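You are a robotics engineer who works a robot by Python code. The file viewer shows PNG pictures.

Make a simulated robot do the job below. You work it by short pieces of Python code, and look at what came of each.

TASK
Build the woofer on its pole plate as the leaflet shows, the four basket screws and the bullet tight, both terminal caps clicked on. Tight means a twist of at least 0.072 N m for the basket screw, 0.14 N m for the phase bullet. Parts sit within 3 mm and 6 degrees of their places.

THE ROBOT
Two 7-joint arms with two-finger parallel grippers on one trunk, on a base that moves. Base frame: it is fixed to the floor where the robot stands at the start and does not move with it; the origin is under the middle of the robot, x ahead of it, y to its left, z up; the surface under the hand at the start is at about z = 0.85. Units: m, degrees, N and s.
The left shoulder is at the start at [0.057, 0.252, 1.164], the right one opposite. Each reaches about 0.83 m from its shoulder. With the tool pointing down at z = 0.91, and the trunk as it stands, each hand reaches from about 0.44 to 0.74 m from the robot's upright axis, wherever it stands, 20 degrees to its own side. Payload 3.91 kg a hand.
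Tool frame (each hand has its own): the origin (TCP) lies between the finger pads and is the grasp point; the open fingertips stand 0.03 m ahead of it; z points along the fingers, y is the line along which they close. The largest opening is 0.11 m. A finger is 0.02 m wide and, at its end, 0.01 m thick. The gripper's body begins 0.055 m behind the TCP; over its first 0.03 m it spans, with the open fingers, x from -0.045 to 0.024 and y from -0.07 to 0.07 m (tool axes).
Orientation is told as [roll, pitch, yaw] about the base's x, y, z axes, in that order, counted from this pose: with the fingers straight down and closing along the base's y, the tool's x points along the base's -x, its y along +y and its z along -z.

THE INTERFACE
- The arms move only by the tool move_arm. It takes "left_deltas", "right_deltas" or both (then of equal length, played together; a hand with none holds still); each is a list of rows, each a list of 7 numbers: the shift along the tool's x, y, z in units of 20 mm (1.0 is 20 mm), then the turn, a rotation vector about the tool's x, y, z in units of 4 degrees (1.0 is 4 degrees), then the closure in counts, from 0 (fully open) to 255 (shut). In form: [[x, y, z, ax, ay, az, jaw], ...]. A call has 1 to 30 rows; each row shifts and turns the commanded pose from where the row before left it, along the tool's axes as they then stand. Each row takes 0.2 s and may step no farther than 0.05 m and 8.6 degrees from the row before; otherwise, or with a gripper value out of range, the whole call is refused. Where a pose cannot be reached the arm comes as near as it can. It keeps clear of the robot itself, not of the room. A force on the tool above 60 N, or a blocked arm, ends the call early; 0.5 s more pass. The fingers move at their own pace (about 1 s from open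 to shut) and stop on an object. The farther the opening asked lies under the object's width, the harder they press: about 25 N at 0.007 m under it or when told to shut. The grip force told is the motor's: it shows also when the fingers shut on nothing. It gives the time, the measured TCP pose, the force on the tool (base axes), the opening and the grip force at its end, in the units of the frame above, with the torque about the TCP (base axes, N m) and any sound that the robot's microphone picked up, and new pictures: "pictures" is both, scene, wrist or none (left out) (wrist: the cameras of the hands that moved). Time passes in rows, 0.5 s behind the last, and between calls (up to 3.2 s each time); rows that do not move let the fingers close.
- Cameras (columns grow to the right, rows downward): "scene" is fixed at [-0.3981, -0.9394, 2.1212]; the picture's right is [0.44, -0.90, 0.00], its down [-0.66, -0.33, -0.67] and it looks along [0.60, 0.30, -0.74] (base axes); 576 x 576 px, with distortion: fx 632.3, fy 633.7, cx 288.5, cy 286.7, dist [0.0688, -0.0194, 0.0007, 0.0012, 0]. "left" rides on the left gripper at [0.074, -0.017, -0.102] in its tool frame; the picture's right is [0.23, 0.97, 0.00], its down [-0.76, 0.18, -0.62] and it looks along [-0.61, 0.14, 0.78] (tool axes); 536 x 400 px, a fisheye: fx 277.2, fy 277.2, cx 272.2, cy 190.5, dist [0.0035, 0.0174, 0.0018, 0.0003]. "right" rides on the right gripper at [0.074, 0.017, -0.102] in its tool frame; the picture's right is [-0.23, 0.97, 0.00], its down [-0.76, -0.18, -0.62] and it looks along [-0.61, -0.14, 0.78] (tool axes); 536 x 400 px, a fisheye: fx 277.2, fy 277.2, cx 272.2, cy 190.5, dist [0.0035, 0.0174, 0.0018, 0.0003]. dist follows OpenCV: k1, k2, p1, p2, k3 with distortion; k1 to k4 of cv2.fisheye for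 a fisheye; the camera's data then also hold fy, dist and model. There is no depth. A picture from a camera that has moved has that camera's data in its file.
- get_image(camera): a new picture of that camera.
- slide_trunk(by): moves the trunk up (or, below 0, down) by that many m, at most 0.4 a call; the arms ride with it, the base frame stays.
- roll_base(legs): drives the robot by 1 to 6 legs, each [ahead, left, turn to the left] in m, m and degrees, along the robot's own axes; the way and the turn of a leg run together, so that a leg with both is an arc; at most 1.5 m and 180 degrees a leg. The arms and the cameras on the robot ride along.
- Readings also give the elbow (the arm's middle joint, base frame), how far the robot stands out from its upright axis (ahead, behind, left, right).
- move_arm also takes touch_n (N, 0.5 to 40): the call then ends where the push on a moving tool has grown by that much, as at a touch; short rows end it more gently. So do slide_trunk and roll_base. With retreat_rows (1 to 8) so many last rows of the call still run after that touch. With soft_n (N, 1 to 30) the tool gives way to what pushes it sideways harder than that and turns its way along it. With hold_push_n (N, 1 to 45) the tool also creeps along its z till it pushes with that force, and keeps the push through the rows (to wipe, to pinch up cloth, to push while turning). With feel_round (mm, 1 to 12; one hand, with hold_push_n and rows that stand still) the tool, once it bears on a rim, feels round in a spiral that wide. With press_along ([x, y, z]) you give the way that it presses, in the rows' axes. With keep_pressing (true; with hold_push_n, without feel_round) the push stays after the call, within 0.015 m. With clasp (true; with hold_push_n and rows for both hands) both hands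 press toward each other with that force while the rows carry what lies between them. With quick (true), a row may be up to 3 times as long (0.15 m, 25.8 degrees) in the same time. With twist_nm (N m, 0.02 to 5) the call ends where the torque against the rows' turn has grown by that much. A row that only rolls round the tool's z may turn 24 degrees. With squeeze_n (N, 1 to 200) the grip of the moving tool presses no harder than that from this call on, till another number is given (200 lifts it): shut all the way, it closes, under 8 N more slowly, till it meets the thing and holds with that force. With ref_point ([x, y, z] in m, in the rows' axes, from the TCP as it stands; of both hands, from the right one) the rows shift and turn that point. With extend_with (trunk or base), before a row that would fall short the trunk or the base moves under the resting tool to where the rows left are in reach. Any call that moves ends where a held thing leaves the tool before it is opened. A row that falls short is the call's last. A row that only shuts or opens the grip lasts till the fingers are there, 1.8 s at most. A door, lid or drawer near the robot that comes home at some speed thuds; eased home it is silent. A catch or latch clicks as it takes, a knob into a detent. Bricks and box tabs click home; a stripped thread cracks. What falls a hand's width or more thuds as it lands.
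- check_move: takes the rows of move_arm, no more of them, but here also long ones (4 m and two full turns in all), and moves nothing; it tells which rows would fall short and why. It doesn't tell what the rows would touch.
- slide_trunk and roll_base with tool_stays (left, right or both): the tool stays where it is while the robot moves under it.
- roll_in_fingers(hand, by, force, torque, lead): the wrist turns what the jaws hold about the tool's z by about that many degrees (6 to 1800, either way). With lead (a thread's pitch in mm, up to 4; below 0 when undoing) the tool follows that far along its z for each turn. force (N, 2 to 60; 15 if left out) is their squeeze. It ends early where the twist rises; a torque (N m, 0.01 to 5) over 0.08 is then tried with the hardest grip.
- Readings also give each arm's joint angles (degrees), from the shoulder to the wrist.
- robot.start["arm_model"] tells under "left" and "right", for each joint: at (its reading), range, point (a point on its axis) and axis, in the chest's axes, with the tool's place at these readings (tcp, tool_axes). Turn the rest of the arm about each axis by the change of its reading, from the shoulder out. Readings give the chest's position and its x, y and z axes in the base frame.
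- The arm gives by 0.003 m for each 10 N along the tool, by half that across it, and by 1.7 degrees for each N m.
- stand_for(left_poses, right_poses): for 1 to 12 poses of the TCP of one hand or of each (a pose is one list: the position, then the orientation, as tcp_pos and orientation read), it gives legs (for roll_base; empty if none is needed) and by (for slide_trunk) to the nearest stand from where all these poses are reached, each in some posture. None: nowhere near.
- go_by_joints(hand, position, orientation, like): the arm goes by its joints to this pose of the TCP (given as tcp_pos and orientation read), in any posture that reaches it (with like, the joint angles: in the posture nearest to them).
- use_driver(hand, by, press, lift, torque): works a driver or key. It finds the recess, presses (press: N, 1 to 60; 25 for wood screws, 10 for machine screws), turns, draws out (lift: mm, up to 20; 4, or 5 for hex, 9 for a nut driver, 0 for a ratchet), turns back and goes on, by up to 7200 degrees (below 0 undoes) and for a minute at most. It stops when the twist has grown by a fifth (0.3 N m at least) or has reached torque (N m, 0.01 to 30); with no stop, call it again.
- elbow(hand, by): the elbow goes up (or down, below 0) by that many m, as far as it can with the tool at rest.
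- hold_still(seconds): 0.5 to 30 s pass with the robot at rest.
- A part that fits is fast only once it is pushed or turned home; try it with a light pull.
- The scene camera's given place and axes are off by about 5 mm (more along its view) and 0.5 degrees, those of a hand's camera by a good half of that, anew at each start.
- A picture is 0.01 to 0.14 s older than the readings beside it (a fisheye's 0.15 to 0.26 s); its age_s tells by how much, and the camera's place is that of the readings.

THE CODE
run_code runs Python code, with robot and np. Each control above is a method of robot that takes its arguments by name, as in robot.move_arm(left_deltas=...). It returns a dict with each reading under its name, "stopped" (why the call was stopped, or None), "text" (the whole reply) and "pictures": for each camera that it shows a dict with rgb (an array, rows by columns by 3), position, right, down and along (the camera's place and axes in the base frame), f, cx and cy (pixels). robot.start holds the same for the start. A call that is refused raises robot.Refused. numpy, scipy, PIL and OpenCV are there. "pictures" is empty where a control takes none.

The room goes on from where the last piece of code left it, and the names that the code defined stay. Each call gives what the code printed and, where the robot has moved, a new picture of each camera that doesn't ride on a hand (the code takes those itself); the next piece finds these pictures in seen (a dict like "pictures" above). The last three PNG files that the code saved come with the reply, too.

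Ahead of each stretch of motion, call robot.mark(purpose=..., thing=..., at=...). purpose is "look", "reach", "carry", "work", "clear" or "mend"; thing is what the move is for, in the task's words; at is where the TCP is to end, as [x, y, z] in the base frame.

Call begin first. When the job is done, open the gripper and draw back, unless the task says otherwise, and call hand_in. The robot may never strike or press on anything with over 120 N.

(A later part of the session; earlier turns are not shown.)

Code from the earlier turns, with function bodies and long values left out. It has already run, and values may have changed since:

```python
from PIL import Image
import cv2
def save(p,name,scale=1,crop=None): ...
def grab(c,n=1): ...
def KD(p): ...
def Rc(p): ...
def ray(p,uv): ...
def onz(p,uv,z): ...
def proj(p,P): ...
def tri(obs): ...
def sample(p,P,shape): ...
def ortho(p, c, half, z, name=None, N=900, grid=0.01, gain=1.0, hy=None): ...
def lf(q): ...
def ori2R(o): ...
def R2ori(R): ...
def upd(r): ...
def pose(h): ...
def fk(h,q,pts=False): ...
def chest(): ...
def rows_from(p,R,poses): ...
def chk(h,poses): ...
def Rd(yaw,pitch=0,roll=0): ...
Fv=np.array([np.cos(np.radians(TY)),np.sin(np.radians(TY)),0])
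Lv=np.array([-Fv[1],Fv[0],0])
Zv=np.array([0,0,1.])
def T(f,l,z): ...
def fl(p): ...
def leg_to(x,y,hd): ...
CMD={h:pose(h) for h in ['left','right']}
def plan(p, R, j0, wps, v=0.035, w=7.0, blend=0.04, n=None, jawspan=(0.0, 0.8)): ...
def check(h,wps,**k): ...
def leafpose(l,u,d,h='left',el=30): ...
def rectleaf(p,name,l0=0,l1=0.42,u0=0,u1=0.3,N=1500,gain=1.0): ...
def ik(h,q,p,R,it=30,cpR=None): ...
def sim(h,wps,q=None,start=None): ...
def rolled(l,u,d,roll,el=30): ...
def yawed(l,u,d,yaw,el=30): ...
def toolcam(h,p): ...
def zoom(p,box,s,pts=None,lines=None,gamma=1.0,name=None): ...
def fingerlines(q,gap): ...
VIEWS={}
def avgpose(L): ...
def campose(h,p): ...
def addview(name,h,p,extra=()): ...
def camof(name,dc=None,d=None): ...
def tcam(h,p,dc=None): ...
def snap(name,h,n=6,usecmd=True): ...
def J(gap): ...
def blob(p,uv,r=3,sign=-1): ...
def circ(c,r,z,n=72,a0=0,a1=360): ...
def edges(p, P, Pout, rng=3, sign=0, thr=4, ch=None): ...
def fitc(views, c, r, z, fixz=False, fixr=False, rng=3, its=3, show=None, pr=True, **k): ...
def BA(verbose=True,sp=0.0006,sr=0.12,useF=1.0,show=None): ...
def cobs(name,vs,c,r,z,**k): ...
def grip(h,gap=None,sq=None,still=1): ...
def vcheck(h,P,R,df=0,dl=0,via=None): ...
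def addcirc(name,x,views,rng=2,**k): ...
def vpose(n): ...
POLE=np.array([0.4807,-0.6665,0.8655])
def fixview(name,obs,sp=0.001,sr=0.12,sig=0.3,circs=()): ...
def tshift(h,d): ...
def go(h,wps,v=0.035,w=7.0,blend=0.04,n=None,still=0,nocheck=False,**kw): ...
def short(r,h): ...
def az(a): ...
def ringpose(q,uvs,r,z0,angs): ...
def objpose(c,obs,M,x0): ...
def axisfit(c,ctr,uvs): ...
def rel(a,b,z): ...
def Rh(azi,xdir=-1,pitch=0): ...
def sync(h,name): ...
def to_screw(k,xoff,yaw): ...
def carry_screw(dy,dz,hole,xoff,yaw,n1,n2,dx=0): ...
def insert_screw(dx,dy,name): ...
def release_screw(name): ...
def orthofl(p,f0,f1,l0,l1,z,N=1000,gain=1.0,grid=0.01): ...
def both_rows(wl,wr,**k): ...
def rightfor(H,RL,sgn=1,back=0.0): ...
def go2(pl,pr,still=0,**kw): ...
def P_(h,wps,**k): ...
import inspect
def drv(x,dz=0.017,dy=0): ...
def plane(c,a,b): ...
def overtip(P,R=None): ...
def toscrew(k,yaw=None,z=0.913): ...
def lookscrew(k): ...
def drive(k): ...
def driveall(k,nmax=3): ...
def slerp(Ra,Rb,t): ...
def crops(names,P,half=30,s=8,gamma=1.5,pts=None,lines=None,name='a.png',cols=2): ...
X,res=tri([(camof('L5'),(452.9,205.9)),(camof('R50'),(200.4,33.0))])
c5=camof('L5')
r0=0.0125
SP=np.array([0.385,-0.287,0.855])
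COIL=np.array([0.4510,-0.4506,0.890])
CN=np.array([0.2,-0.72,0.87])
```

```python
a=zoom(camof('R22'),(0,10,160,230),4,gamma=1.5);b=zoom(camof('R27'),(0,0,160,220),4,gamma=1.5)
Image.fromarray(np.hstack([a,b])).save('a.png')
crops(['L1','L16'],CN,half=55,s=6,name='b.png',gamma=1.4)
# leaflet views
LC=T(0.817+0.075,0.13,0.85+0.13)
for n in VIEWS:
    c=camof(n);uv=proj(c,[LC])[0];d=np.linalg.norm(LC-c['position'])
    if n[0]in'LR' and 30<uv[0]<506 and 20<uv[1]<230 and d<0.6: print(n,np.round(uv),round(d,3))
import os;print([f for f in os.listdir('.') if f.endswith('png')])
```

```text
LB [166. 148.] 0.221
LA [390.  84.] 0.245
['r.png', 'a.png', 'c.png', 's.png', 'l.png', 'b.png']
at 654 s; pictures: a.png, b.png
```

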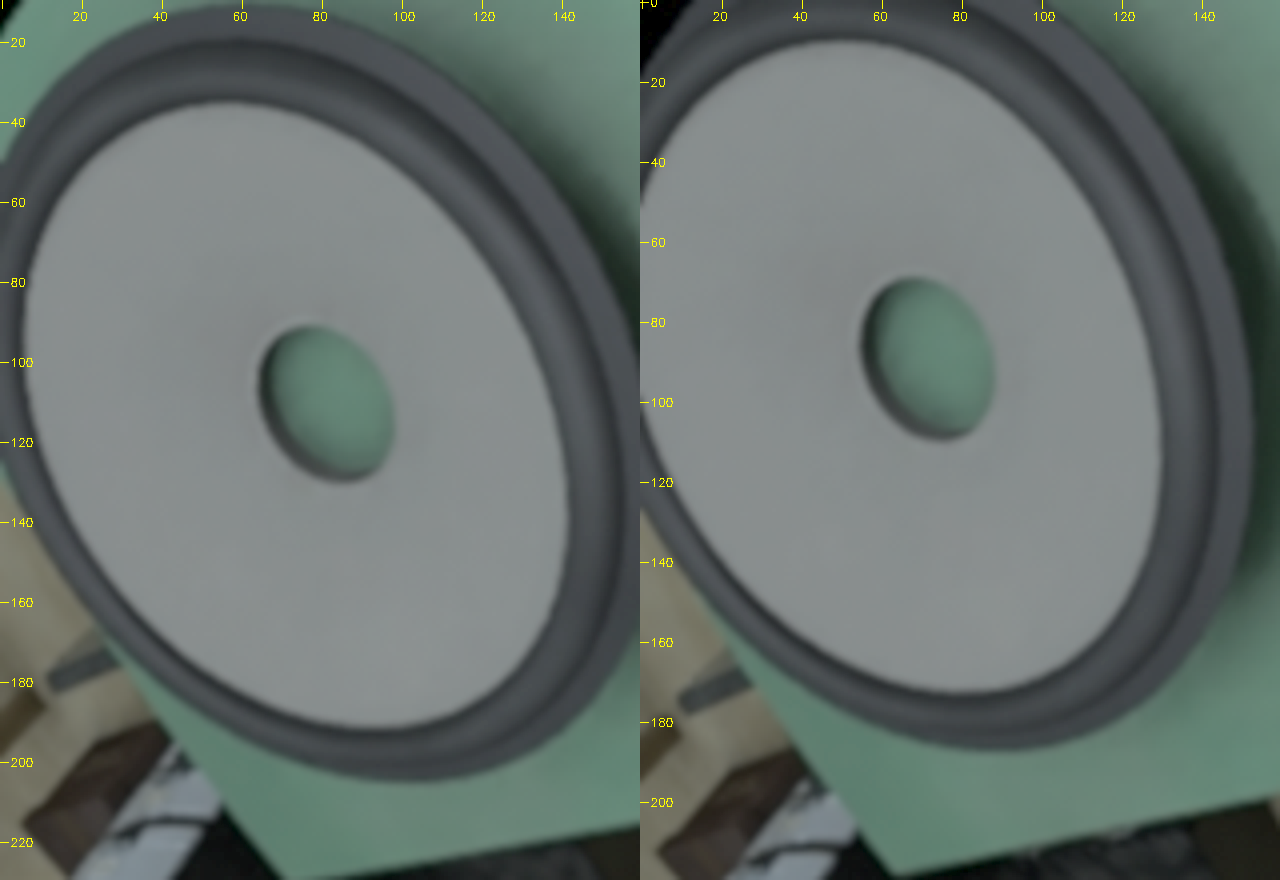

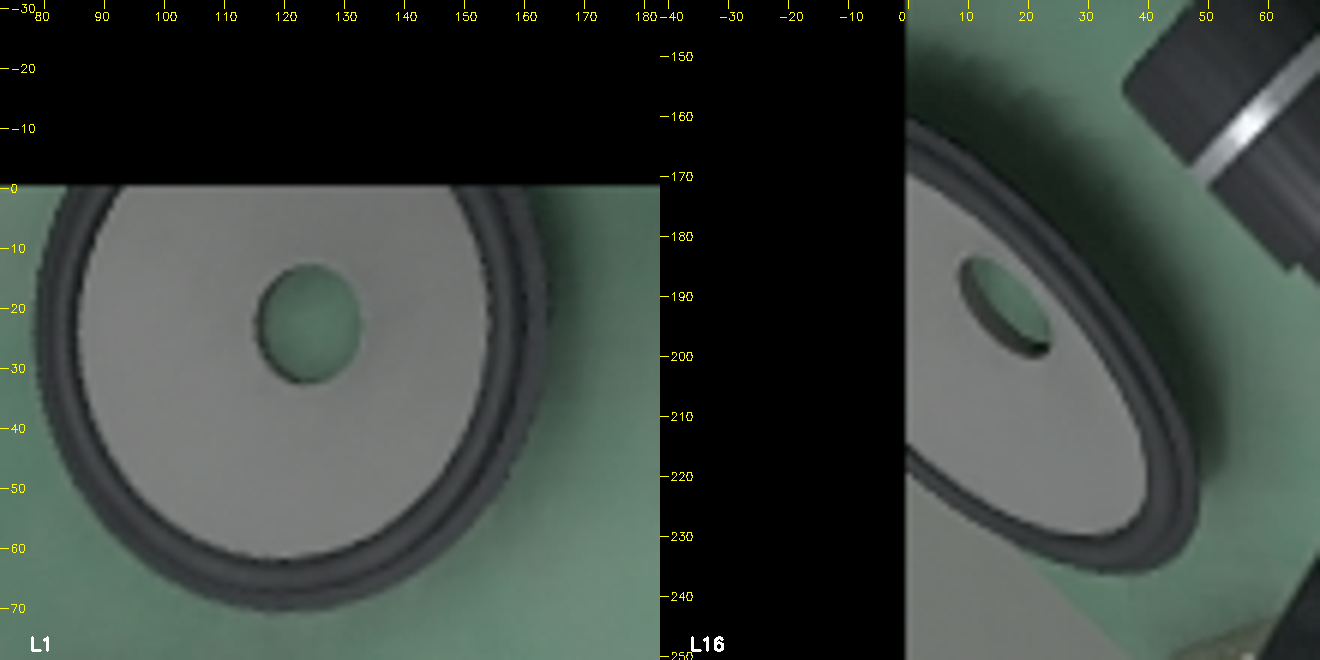

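```python
V=[camof(n) for n in('R22','R27','L1','sc0')]
C0,res=tri([(V[0],(80.5,109.5)),(V[1],(71,88.5)),(V[2],(123.7,22.5)),(V[3],(324,466.3))]);print(C0,res)
o=fitc(V,C0[:2],0.0565,0.868,rng=6,its=4);print('grey edge',o)
o2=fitc(V,C0[:2],0.0685,0.868,rng=5,its=4);print('outer',o2)
o3=fitc(V,C0[:2],0.015,C0[2],rng=3,its=4);print('hole',o3)
```

```text
[ 0.1937 -0.7331  0.8559] [array([ 1.2, -0.4]), array([-0.2,  1.2]), array([-0.1,  0. ]), array([-0.4, -0.2])]
circle c=(0.1933,-0.7331) r=0.0544 z=0.8737 n=[42, 74, 61, 88] medres=0.28
grey edge [ 0.1933 -0.7331  0.0544  0.8737]
circle c=(0.1935,-0.7333) r=0.0682 z=0.8733 n=[43, 50, 53, 87] medres=0.36
outer [ 0.1935 -0.7333  0.0682  0.8733]
circle c=(0.1936,-0.7332) r=0.0147 z=0.8559 n=[53, 88, 88, 88] medres=0.17
hole [ 0.1936 -0.7332  0.0147  0.8559]
at 654 s; pictures: none, as the robot has not moved
```

```python
CONE=np.array([0.1935,-0.7332])
def ov(n,box,s,cs,c0=CONE,g=1.7):
    c=camof(n);return zoom(c,box,s,gamma=g,lines=[proj(c,circ(c0,r,z,n=144)) for r,z in cs])
cs=[(0.0544,0.8737),(0.0682,0.8733),(0.063,0.8737)]
a=ov('R22',(90,60,175,160),9,[],g=2);b=ov('R22',(90,60,175,160),9,cs,g=2)
Image.fromarray(np.hstack([a,b])).save('a.png')
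a=ov('L16',(0,160,60,245),10,[],g=2);b=ov('L16',(0,160,60,245),10,cs,g=2)
Image.fromarray(np.hstack([a,b])).save('b.png')
def leaf(n,l0,l1,s0,s1,N=700):
    c=camof(n);up=Fv*np.sin(np.radians(30))+Zv*np.cos(np.radians(30))
    ls=np.linspace(l1,l0,N);ss=np.linspace(s1,s0,int(N*(s1-s0)/(l1-l0)))
    S,L=np.meshgrid(ss,ls,indexing='ij')
    P=T(0.817,0,0.85)[None]+L.ravel()[:,None]*Lv+S.ravel()[:,None]*up
    im=sample(c,P,S.shape);return np.clip(255*(im/255.)**(1/1.3),0,255).astype(np.uint8)
Image.fromarray(np.vstack([leaf('LA',-0.08,0.35,-0.01,0.2,1400),leaf('LB',-0.08,0.35,-0.01,0.2,1400)])).save('c.png')
```

```text
at 654 s; pictures: a.png, b.png, c.png
```

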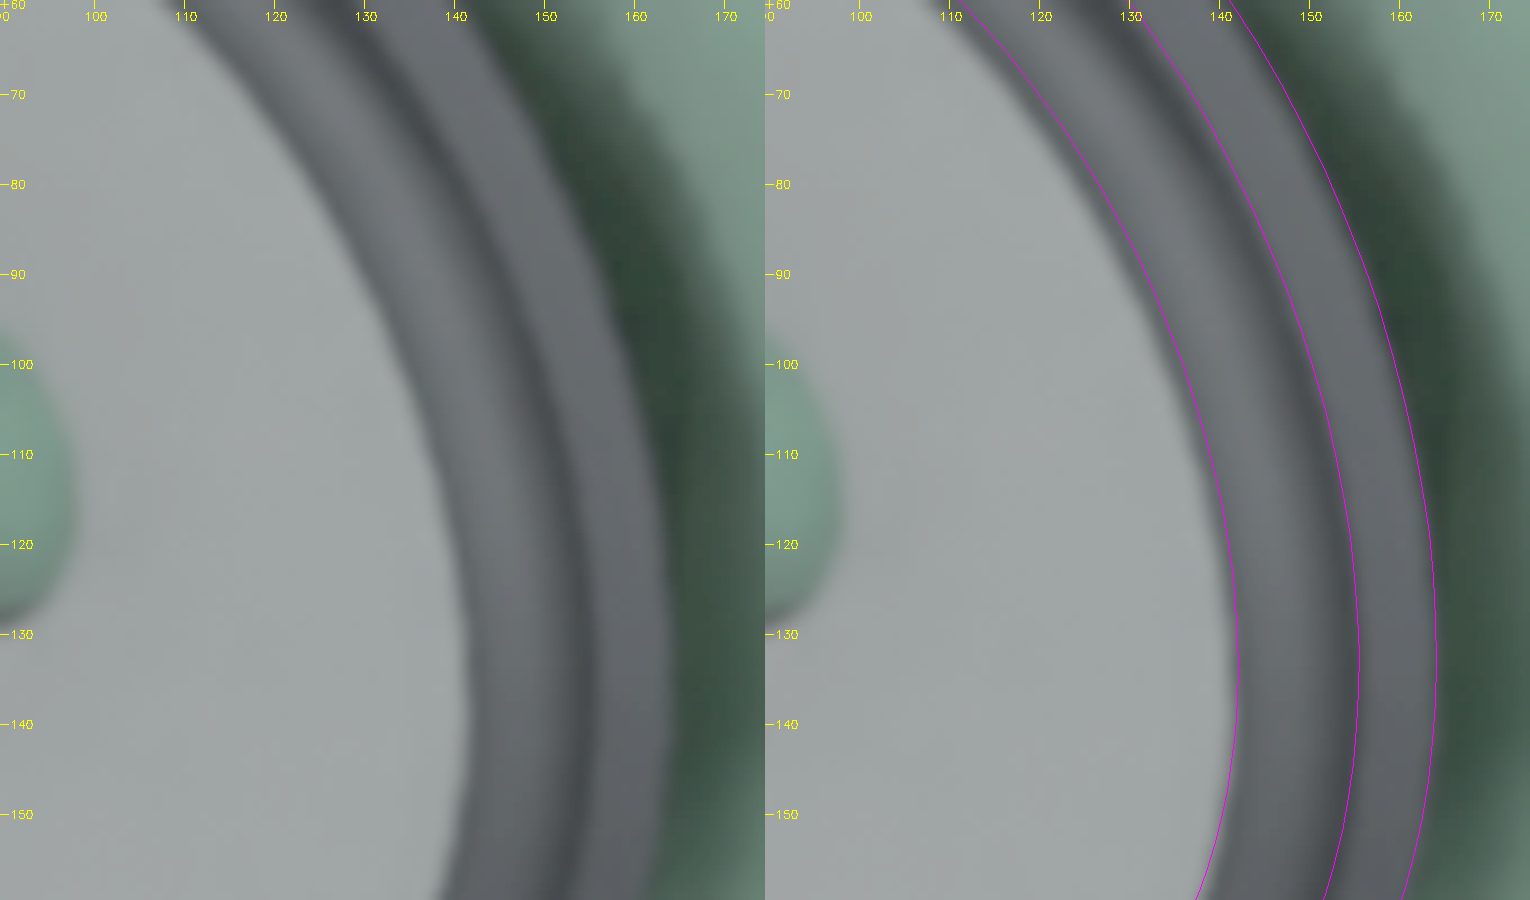

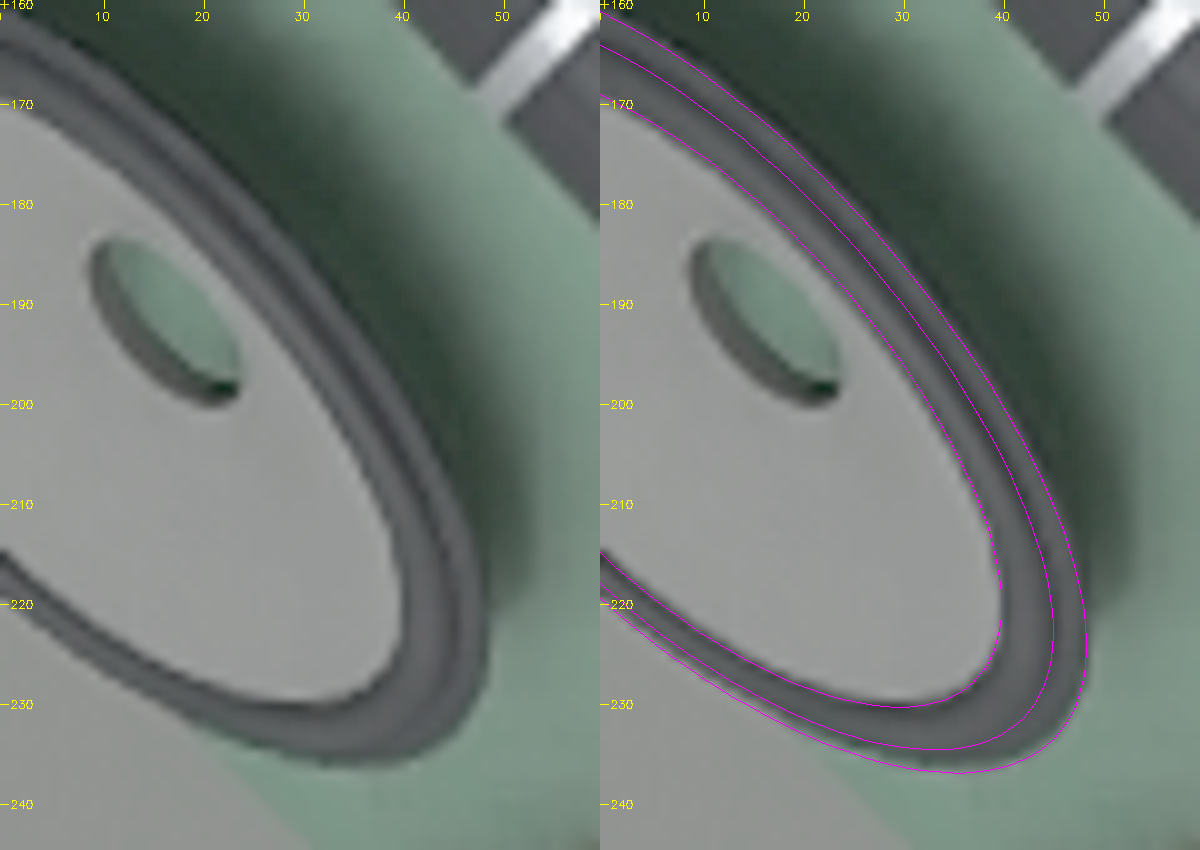

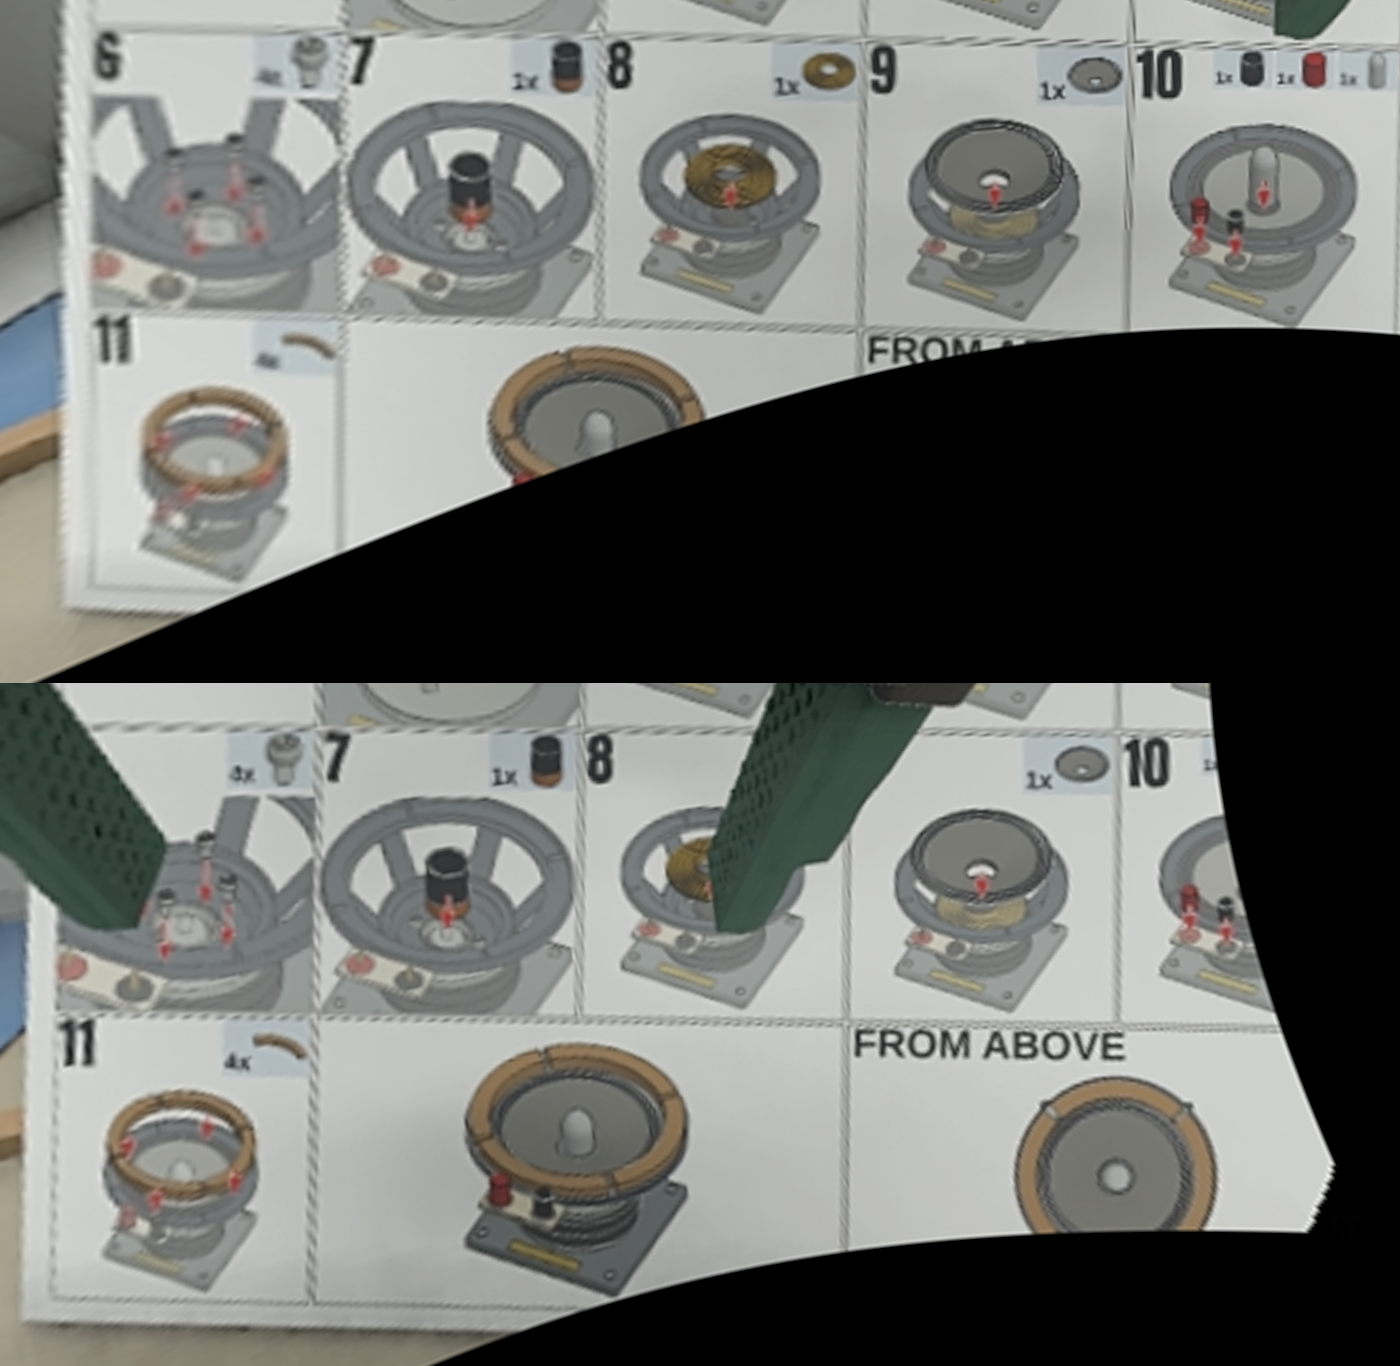

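```python
RC=Rd(-112.7)
pc=np.r_[CONE+0.0585*az(-22.7)[:2],0.8737+0.0316]
wr=[(np.r_[0.33,-0.72,1.12],slerp(CMD['right'][1],RC,0.6)),(pc+[0,0,0.075],RC,J(0.02))]
check('right',wr+[(pc,RC)]);q=sim('right',wr+[(pc,RC)])
pp=np.r_[POLE[:2]+0.0585*az(-22.7)[:2],0.9405+0.0316]
sim('right',[(pc+[0,0,0.14],RC),(pp+[0,0,0.07],RC),(pp,RC)],q=q,start=(pc,RC))
RK=Rd(-23)
pk=np.r_[COIL[:2],0.890-0.012+0.0316]
wl=[(np.r_[COIL[:2]+0.03*az(50)[:2],0.985],RK,J(0.045)),(pk+[0,0,0.035],RK)]
check('left',wl+[(pk,RK)]);q=sim('left',wl+[(pk,RK)])
print(len(P_('left',wl)),len(P_('right',wr)))
```

```text
right 14 every row is in reach
   [123.  33. -76. 104. -70. 104.   6.] 0.0001
   [110.  49. -83. 130. -90.  94.  -9.] 0.0
   [ 102.   49.  -89.  129. -102.   88.  -10.] 0.0002
   [117.  48. -78. 128. -80. 100.  -9.] 0.0002
   [119.  -1. -84.  47. -91.  98. -42.] 0.0
   [113.  -0. -87.  49. -93.  92. -41.] 0.0001
left 12 every row is in reach
   [ 110.   47.  -83.  114.  -91.   95. -113.] 0.0001
   [ 107.   43.  -86.  115.  -95.   92. -109.] 0.0001
   [ 103.   43.  -88.  114.  -99.   88. -109.] 0.0001
11 11
at 654 s; pictures: scene
```

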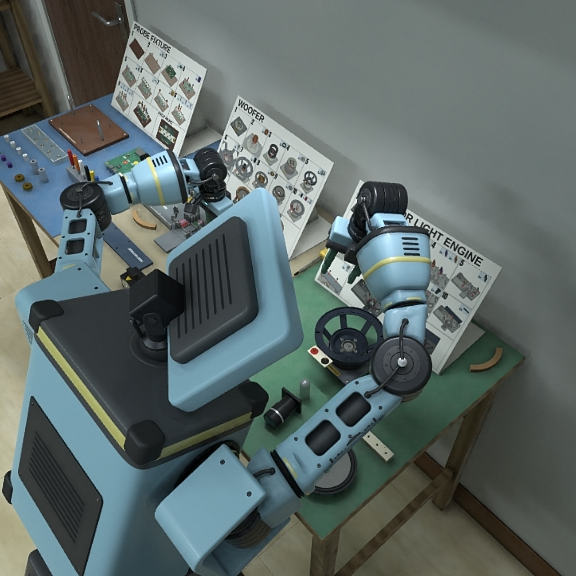

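```python
wr=[(np.r_[0.33,-0.72,1.12],slerp(CMD['right'][1],RC,0.6)),(pc+[0,0,0.04],RC,J(0.02))]
wl=[(np.r_[COIL[:2]+0.03*az(50)[:2],0.98],RK,J(0.045)),(pk+[0,0,0.028],RK)]
robot.mark(purpose='reach',thing='voice coil',at=[float(x) for x in pk])
r=go2(P_('left',wl),P_('right',wr),still=2)
snap('L56','left');snap('R56','right');snap('sc56','scene')
c=camof('L56')
zoom(c,(200,80,350,230),6,gamma=1.4,lines=[proj(c,circ(COIL[:2],0.0137,z)) for z in(0.849,0.89)],name='a.png')
save(camof('R56'),'b.png',2)
```

```text
t=657.8 left pos=[0.4504, -0.4498, 0.938] ori=[0.0, 0.1, -22.9] F=[0.2, -0.4, 0.4] T=[0.01, 0.0, -0.03] gap=0.0448 grip=0.1 q=[105.9, 43.0, -86.4, 114.5, -96.3, 90.6, -108.7] ['left_mean force: [-0.06, -0.03, -0.06]'] 
   err mm [-0.6  0.8  0.4]
t=657.8 right pos=[0.2464, -0.7562, 0.9445] ori=[-0.2, 0.0, -112.5] F=[-0.5, -0.8, -0.1] T=[0.01, 0.0, 0.02] gap=0.0197 grip=0.0 q=[108.7, 49.1, -89.8, 129.4, -95.0, 89.3, -10.1] ['right_mean force: [0.07, -0.07, -0.27]'] 
   err mm [-1.1 -0.4 -0.8]
at 658 s; pictures: scene, a.png, b.png
```

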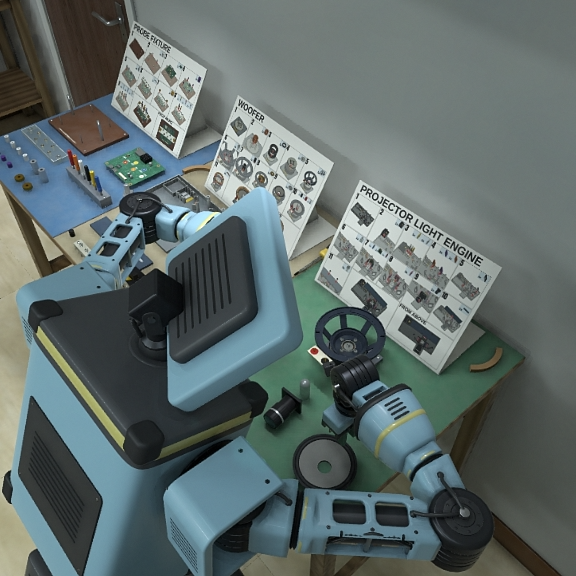

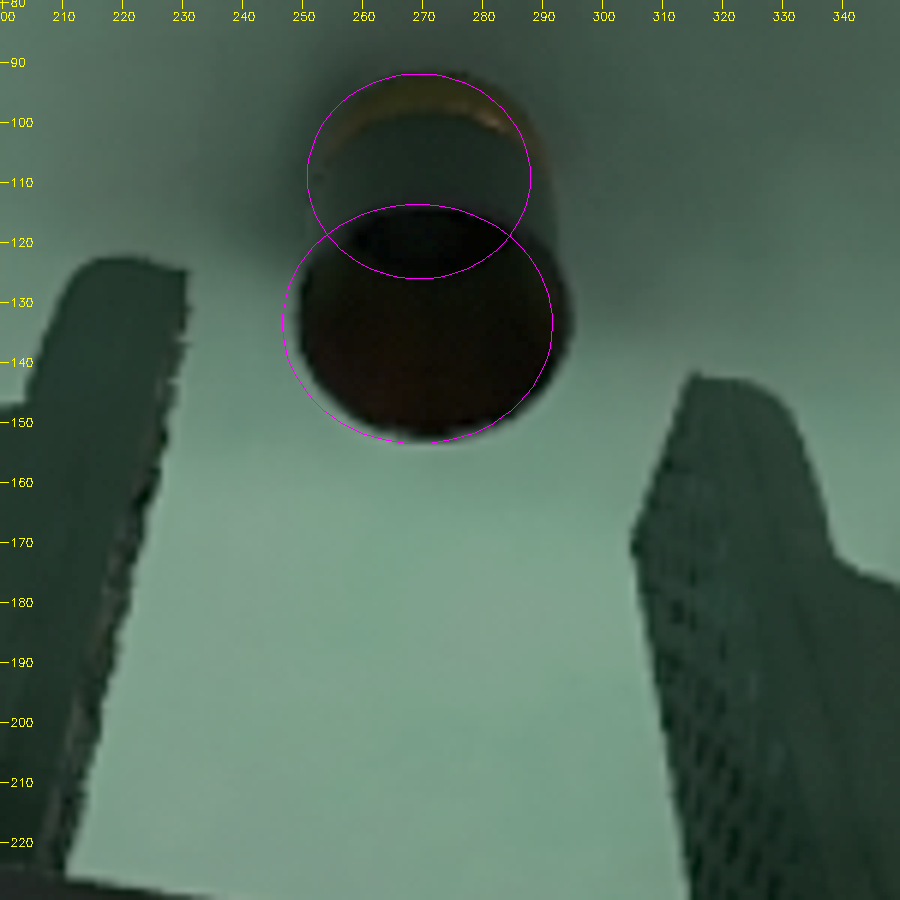

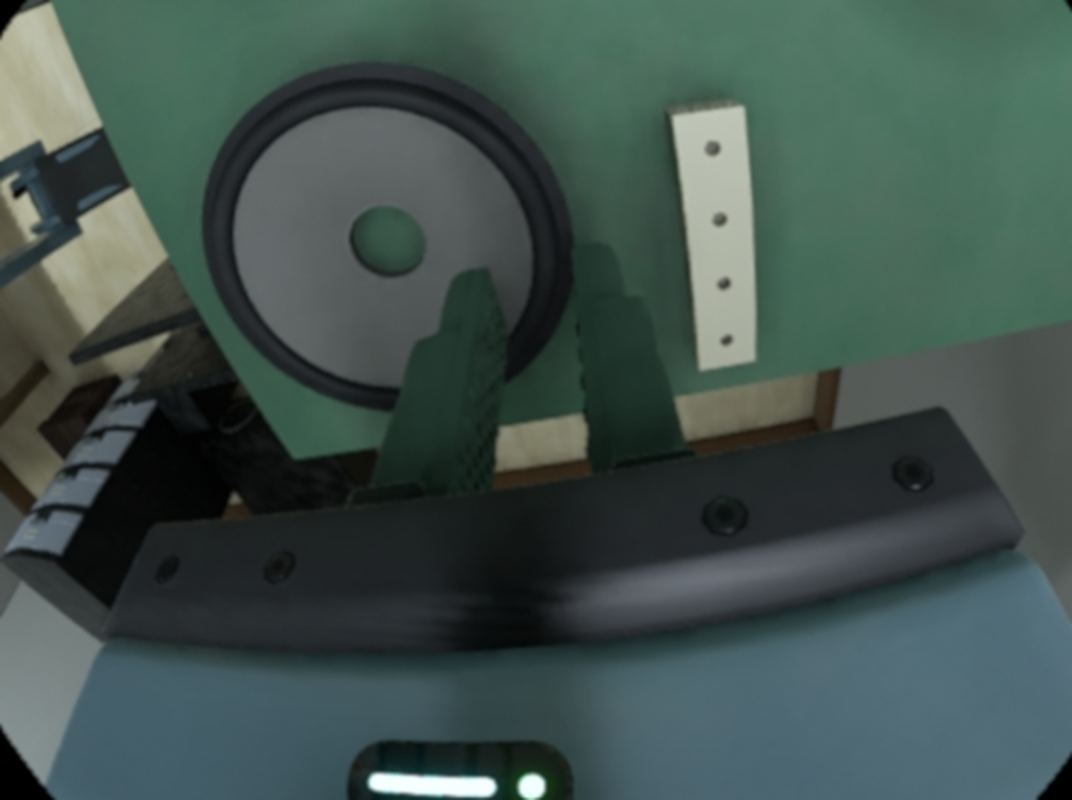

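```python
c=camof('L56')
o=fitc([c],COIL[:2]+0.0017*Lv[:2],0.0139,0.890,fixz=True,rng=2,show=None)
pv,Rv=vpose('L56');print(pv,CMD['left'][0],Rv.T@(np.r_[o[:2],0.89]-pv))
d=np.r_[o[:2],0]-np.r_[pv[:2],0]
pk2=np.r_[CMD['left'][0][:2]+d[:2],pk[2]]
r=go('left',[(pk2+[0,0,0.015],RK),(pk2,RK)],v=0.012,still=0)
r=grip('left',sq=12,still=2)
snap('L57','left');c=camof('L57');pv,Rv=vpose('L57')
zoom(c,(200,80,350,230),6,gamma=1.6,lines=[proj(c,circ(pv[:2],0.0139,z)) for z in(0.849,0.89)],name='a.png');
```

```text
circle c=(0.4508,-0.4489) r=0.0140 z=0.8900 n=[85] medres=0.16
[ 0.4506 -0.4501  0.9379] [ 0.451  -0.4506  0.9376] [0.0002 0.0012 0.0479]
t=658.9 left pos=[0.4509, -0.449, 0.9084] ori=[0.0, 0.1, -22.9] F=[0.1, -0.3, 0.7] T=[-0.01, -0.04, 0.01] gap=0.0448 grip=0.2 q=[103.1, 43.0, -88.0, 114.0, -99.5, 88.2, -109.1]  
   err mm [-0.3  0.4 -1.2] deg [0.04 0.09 0.1 ]
t=660.7 left pos=[0.4509, -0.4488, 0.9084] ori=[-0.2, 0.1, -22.9] F=[0.5, 0.3, -0.3] T=[-0.04, 0.01, 0.02] gap=0.0273 grip=12.1 q=[103.1, 43.0, -88.0, 114.0, -99.5, 88.2, -109.1] ['left_mean force: [0.07, -0.15, -0.12]']
at 661 s; pictures: scene, a.png
```

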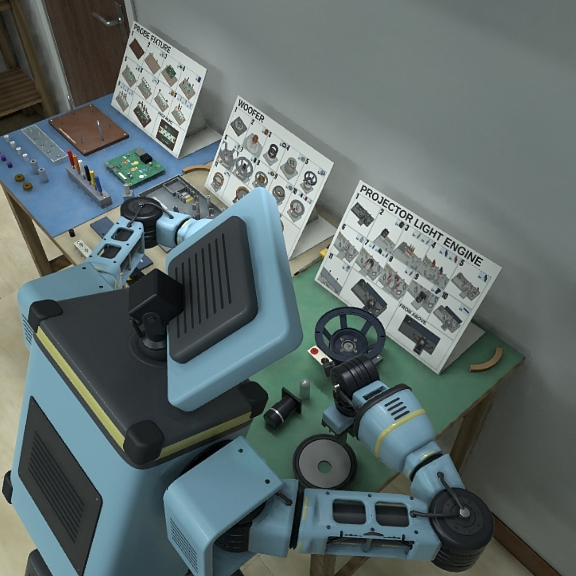

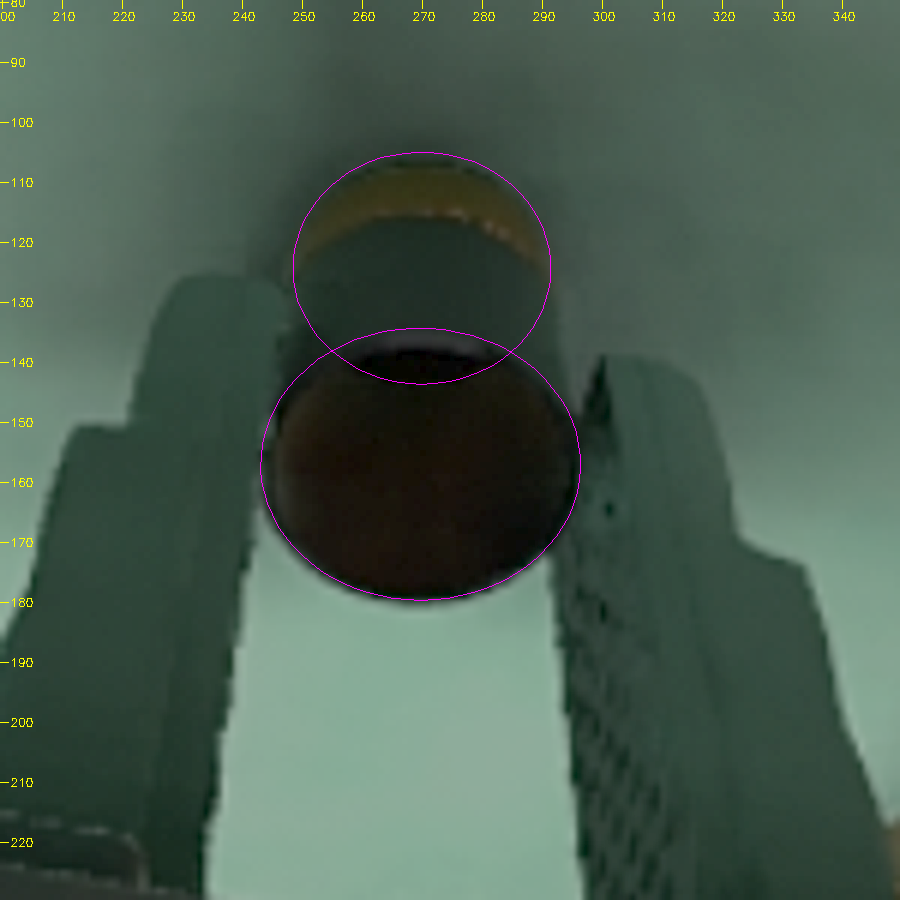

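```python
p0=CMD['left'][0].copy()
hov=np.r_[POLE[:2],0.912+0.060]
wl=[(p0+[0,0,0.075],RK),(np.r_[POLE[:2]+0.11*az(98)[:2],1.032],RK),(np.r_[POLE[:2]+0.005*az(98)[:2],1.03],RK),(hov,RK)]
for q,Rq,_ in P_('left',wl,blend=0.03): print(round(np.linalg.norm(q[:2]-POLE[:2]),3),round(q[2]-0.06,3))
robot.mark(purpose='carry',thing='voice coil',at=[float(POLE[0]),float(POLE[1]),0.942])
r=go('left',wl,blend=0.03,still=2)
snap('L58','left');snap('sc58','scene');c=camof('L58');pv,Rv=vpose('L58')
zoom(c,(210,50,330,190),7,gamma=1.6,lines=[proj(c,circ(POLE[:2],0.017,0.8985)),proj(c,circ(POLE[:2],0.012,0.896)),proj(c,circ(pv[:2],0.0139,pv[2]-0.06))],name='a.png')
zoom(camof('sc58'),(325,310,375,360),18,gamma=1.4,name='b.png');
```

```text
0.218 0.86
0.218 0.892
0.211 0.921
0.186 0.939
0.155 0.952
0.124 0.965
0.091 0.971
0.057 0.971
0.024 0.969
0.005 0.953
0.001 0.923
0.0 0.912
t=663.6 left pos=[0.4798, -0.6661, 0.9704] ori=[0.1, 0.0, -23.1] F=[0.5, -1.4, 0.5] T=[0.01, 0.03, 0.03] gap=0.0273 grip=12.1 q=[112.1, 4.7, -86.2, 68.2, -93.4, 92.5, -116.7] ['left_mean force: [0.04, -0.22, -0.81]'] 
   err mm [-1.1 -0.3 -1.6] deg [ 0.09 -0.04 -0.1 ]
at 664 s; pictures: scene, a.png, b.png
```

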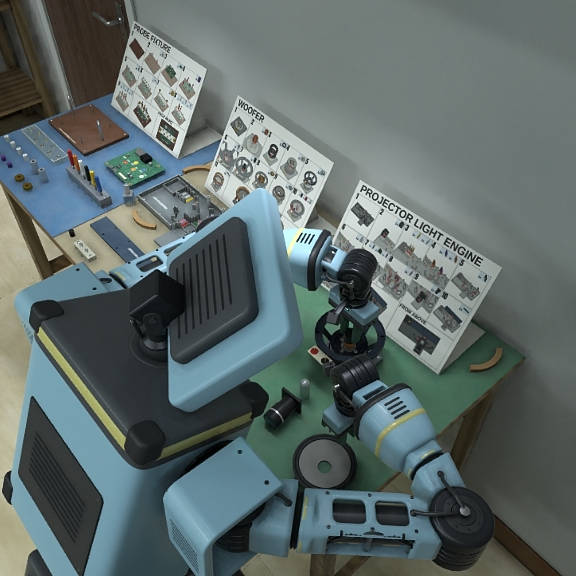

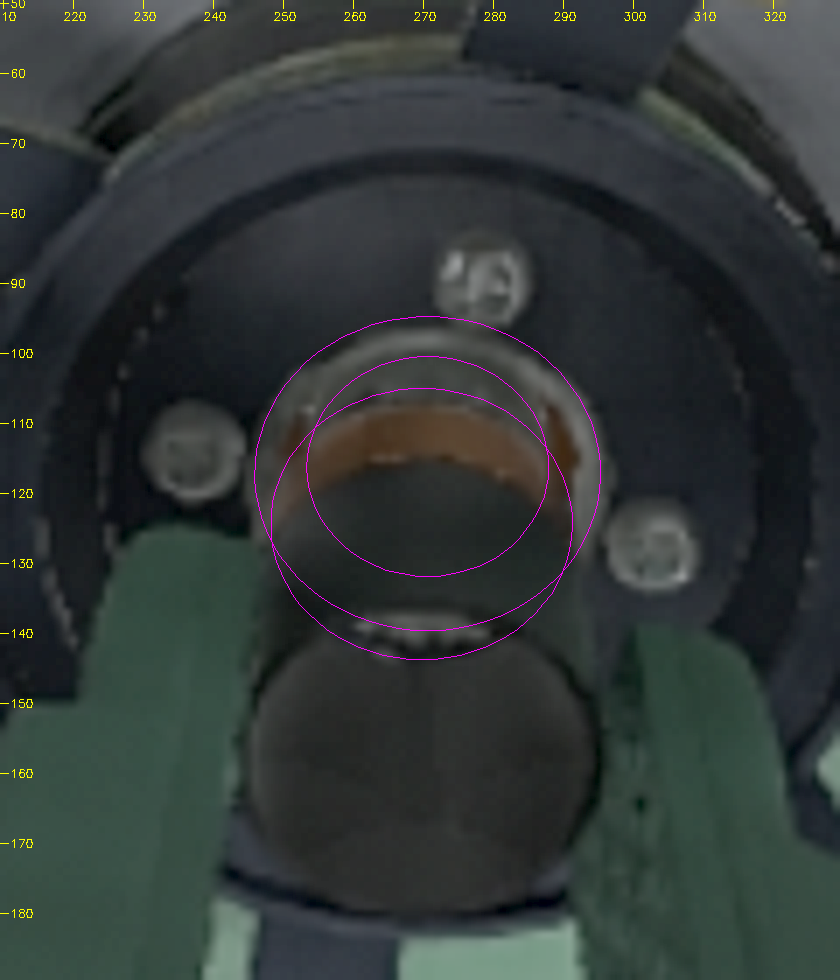

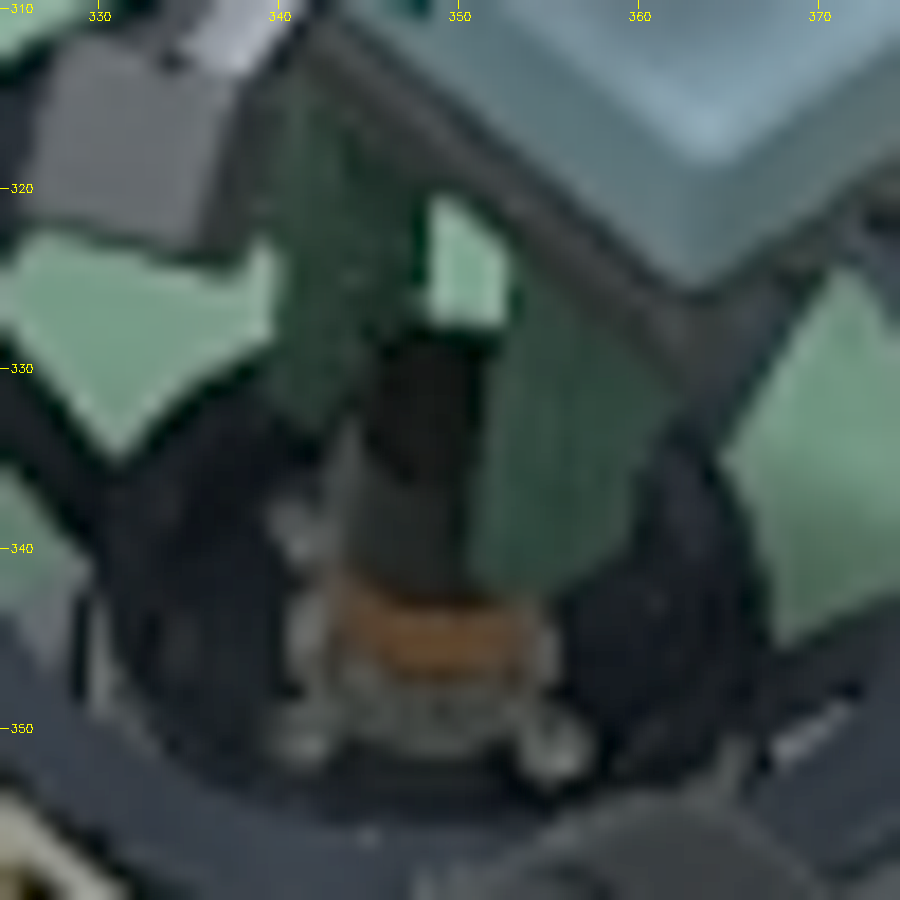

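```python
c=camof('L58')
obs={'F':(278.4,90.1),'R':(237.1,114.1),'L':(302.4,127.7)}
for z in(0.901,0.902,0.903,0.904):
    W={k:onz(c,uv,z) for k,uv in obs.items()}
    cen=(W['R']+W['L'])/2;print(z,'LR dist',np.linalg.norm(W['R']-W['L']).round(4),'centre',cen[:2],'from F',(W['F']-0.023*az(157.3))[:2],'rel tool',Rv.T@(cen-pv))
o=fitc([(c,60,250)],POLE[:2],0.0175,0.8985,fixz=True,rng=2)
o=fitc([(c,40,280)],POLE[:2],0.032,0.8985,fixz=True,rng=3)
print(pv,CMD['left'][0])
tc=fitc([(c,-110,70)],pv[:2],0.014,pv[2]-0.019,fixz=True,fixr=True,rng=2)
```

```text
0.901 LR dist 0.0458 centre [ 0.4818 -0.6662] from F [ 0.4823 -0.666 ] rel tool [-0.0016  0.0006  0.0707]
0.902 LR dist 0.0456 centre [ 0.4814 -0.6661] from F [ 0.4819 -0.666 ] rel tool [-0.0012  0.0005  0.0697]
0.903 LR dist 0.0453 centre [ 0.4809 -0.6661] from F [ 0.4816 -0.6659] rel tool [-0.0008  0.0004  0.0687]
0.904 LR dist 0.045 centre [ 0.4805 -0.666 ] from F [ 0.4813 -0.6659] rel tool [-0.0003  0.0003  0.0677]
circle c=(0.4834,-0.6665) r=0.0182 z=0.8985 n=[44] medres=0.29
circle c=(0.4802,-0.6648) r=0.0327 z=0.8985 n=[33] medres=0.27
[ 0.4801 -0.6662  0.9717] [ 0.4809 -0.6658  0.972 ]
circle c=(0.4820,-0.6667) r=0.0140 z=0.9527 n=[35] medres=0.58
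at 664 s; pictures: none, as the robot has not moved
```

```python
p1,_=tshift('left',[-0.0013,0.0005,0.006])
r=go('left',[(p1,RK)],n=2,still=1)
r=go('left',[(np.r_[p1[:2],0.934],RK)],v=0.004,touch_n=2.0)
print('coil bottom',CMD['left'][0][2]-0.060)
snap('L59','left');snap('sc59','scene');c=camof('L59');pv,Rv=vpose('L59')
zoom(c,(210,60,330,200),7,gamma=1.6,name='a.png')
zoom(camof('sc59'),(325,310,375,360),18,gamma=1.4,name='b.png');
```

```text
t=664.3 left pos=[0.4797, -0.6649, 0.9646] ori=[0.0, 0.1, -23.1] F=[0.1, 0.8, 0.2] T=[0.01, 0.03, 0.01] gap=0.0273 grip=12.1 q=[111.6, 4.8, -86.5, 68.1, -93.7, 92.0, -116.9]  
   err mm [-2.6  0.9 -1.4] deg [ 0.04  0.09 -0.1 ]
t=666.2 left pos=[0.4806, -0.6653, 0.9493] ori=[0.1, 0.1, -23.1] F=[0.4, 0.0, 0.7] T=[-0.01, -0.01, 0.01] gap=0.0273 grip=12.0 q=[110.2, 4.7, -87.3, 67.9, -94.6, 90.6, -117.0] ["stopped in row 7 (left hand): the force on the tool changed by as much as was asked; the commanded pose now lies on the row's line, as far along as the tool got"] 
   err mm [-1.7  0.5 15.3] deg [ 0.13  0.05 -0.1 ]
coil bottom 0.8893
at 666 s; pictures: scene, a.png, b.png
```

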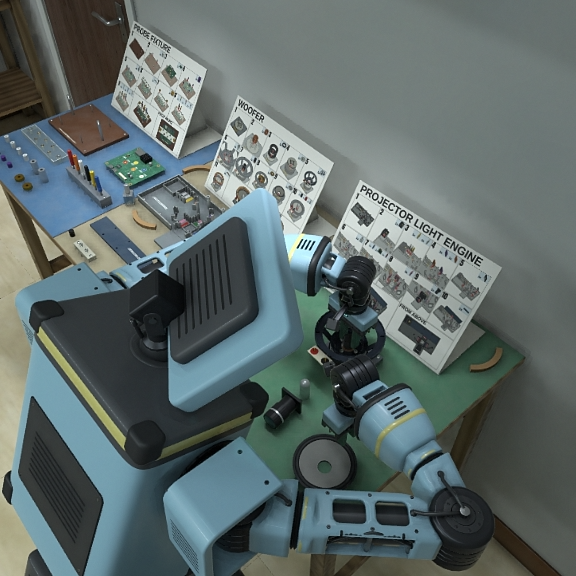

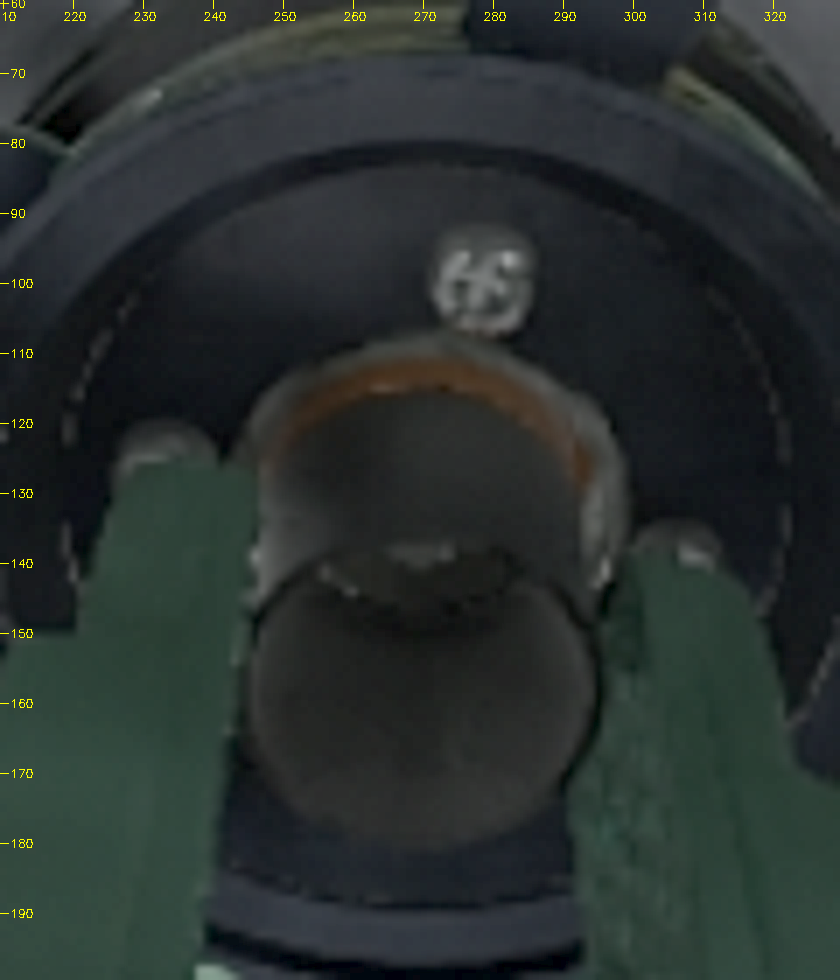

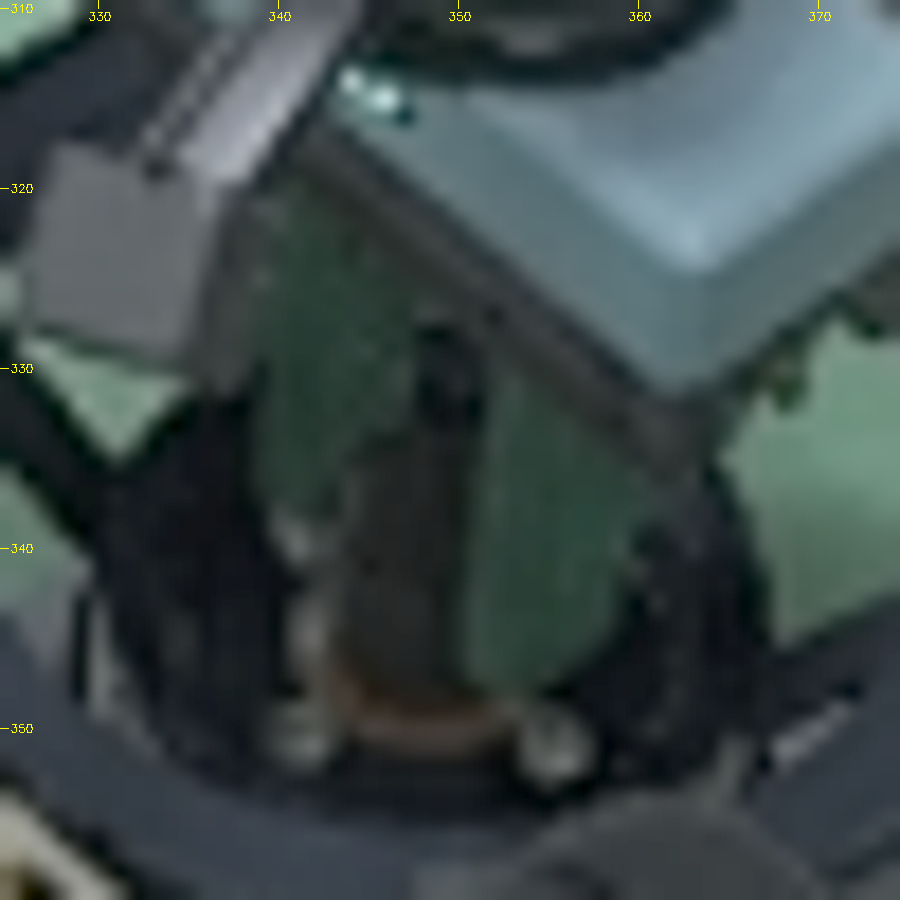

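```python
for n in VIEWS:
    c=camof(n);P=np.r_[POLE[:2],0.88];uv=proj(c,[P])[0];d=np.linalg.norm(P-c['position'])
    if n[0]in'L' and 30<uv[0]<506 and 20<uv[1]<230 and d<0.3: print(n,np.round(uv),round(d,3),end='; ')
crops(['L5','L6','L7','L8'],np.r_[POLE[:2],0.88],half=45,s=6,gamma=1.3,lines=[circ(POLE[:2],0.0142,0.888)])
```

```text
L5 [269. 106.] 0.212; L6 [271. 126.] 0.183; L7 [269. 155.] 0.15; L8 [ 37. 108.] 0.242; L10 [272. 122.] 0.184; L11 [271. 160.] 0.146; L14 [270. 122.] 0.186; L15 [271. 144.] 0.154; L23 [272. 115.] 0.198; L24 [268. 122.] 0.179; L25 [270. 124.] 0.177; L26 [270. 126.] 0.176; L27 [270. 126.] 0.175; L28 [267. 127.] 0.174; L29 [270.  96.] 0.228; L56 [ 56. 203.] 0.3; L57 [ 41. 224.] 0.287; L58 [271. 108.] 0.21; L59 [269. 118.] 0.189;
at 666 s; pictures: a.png
```

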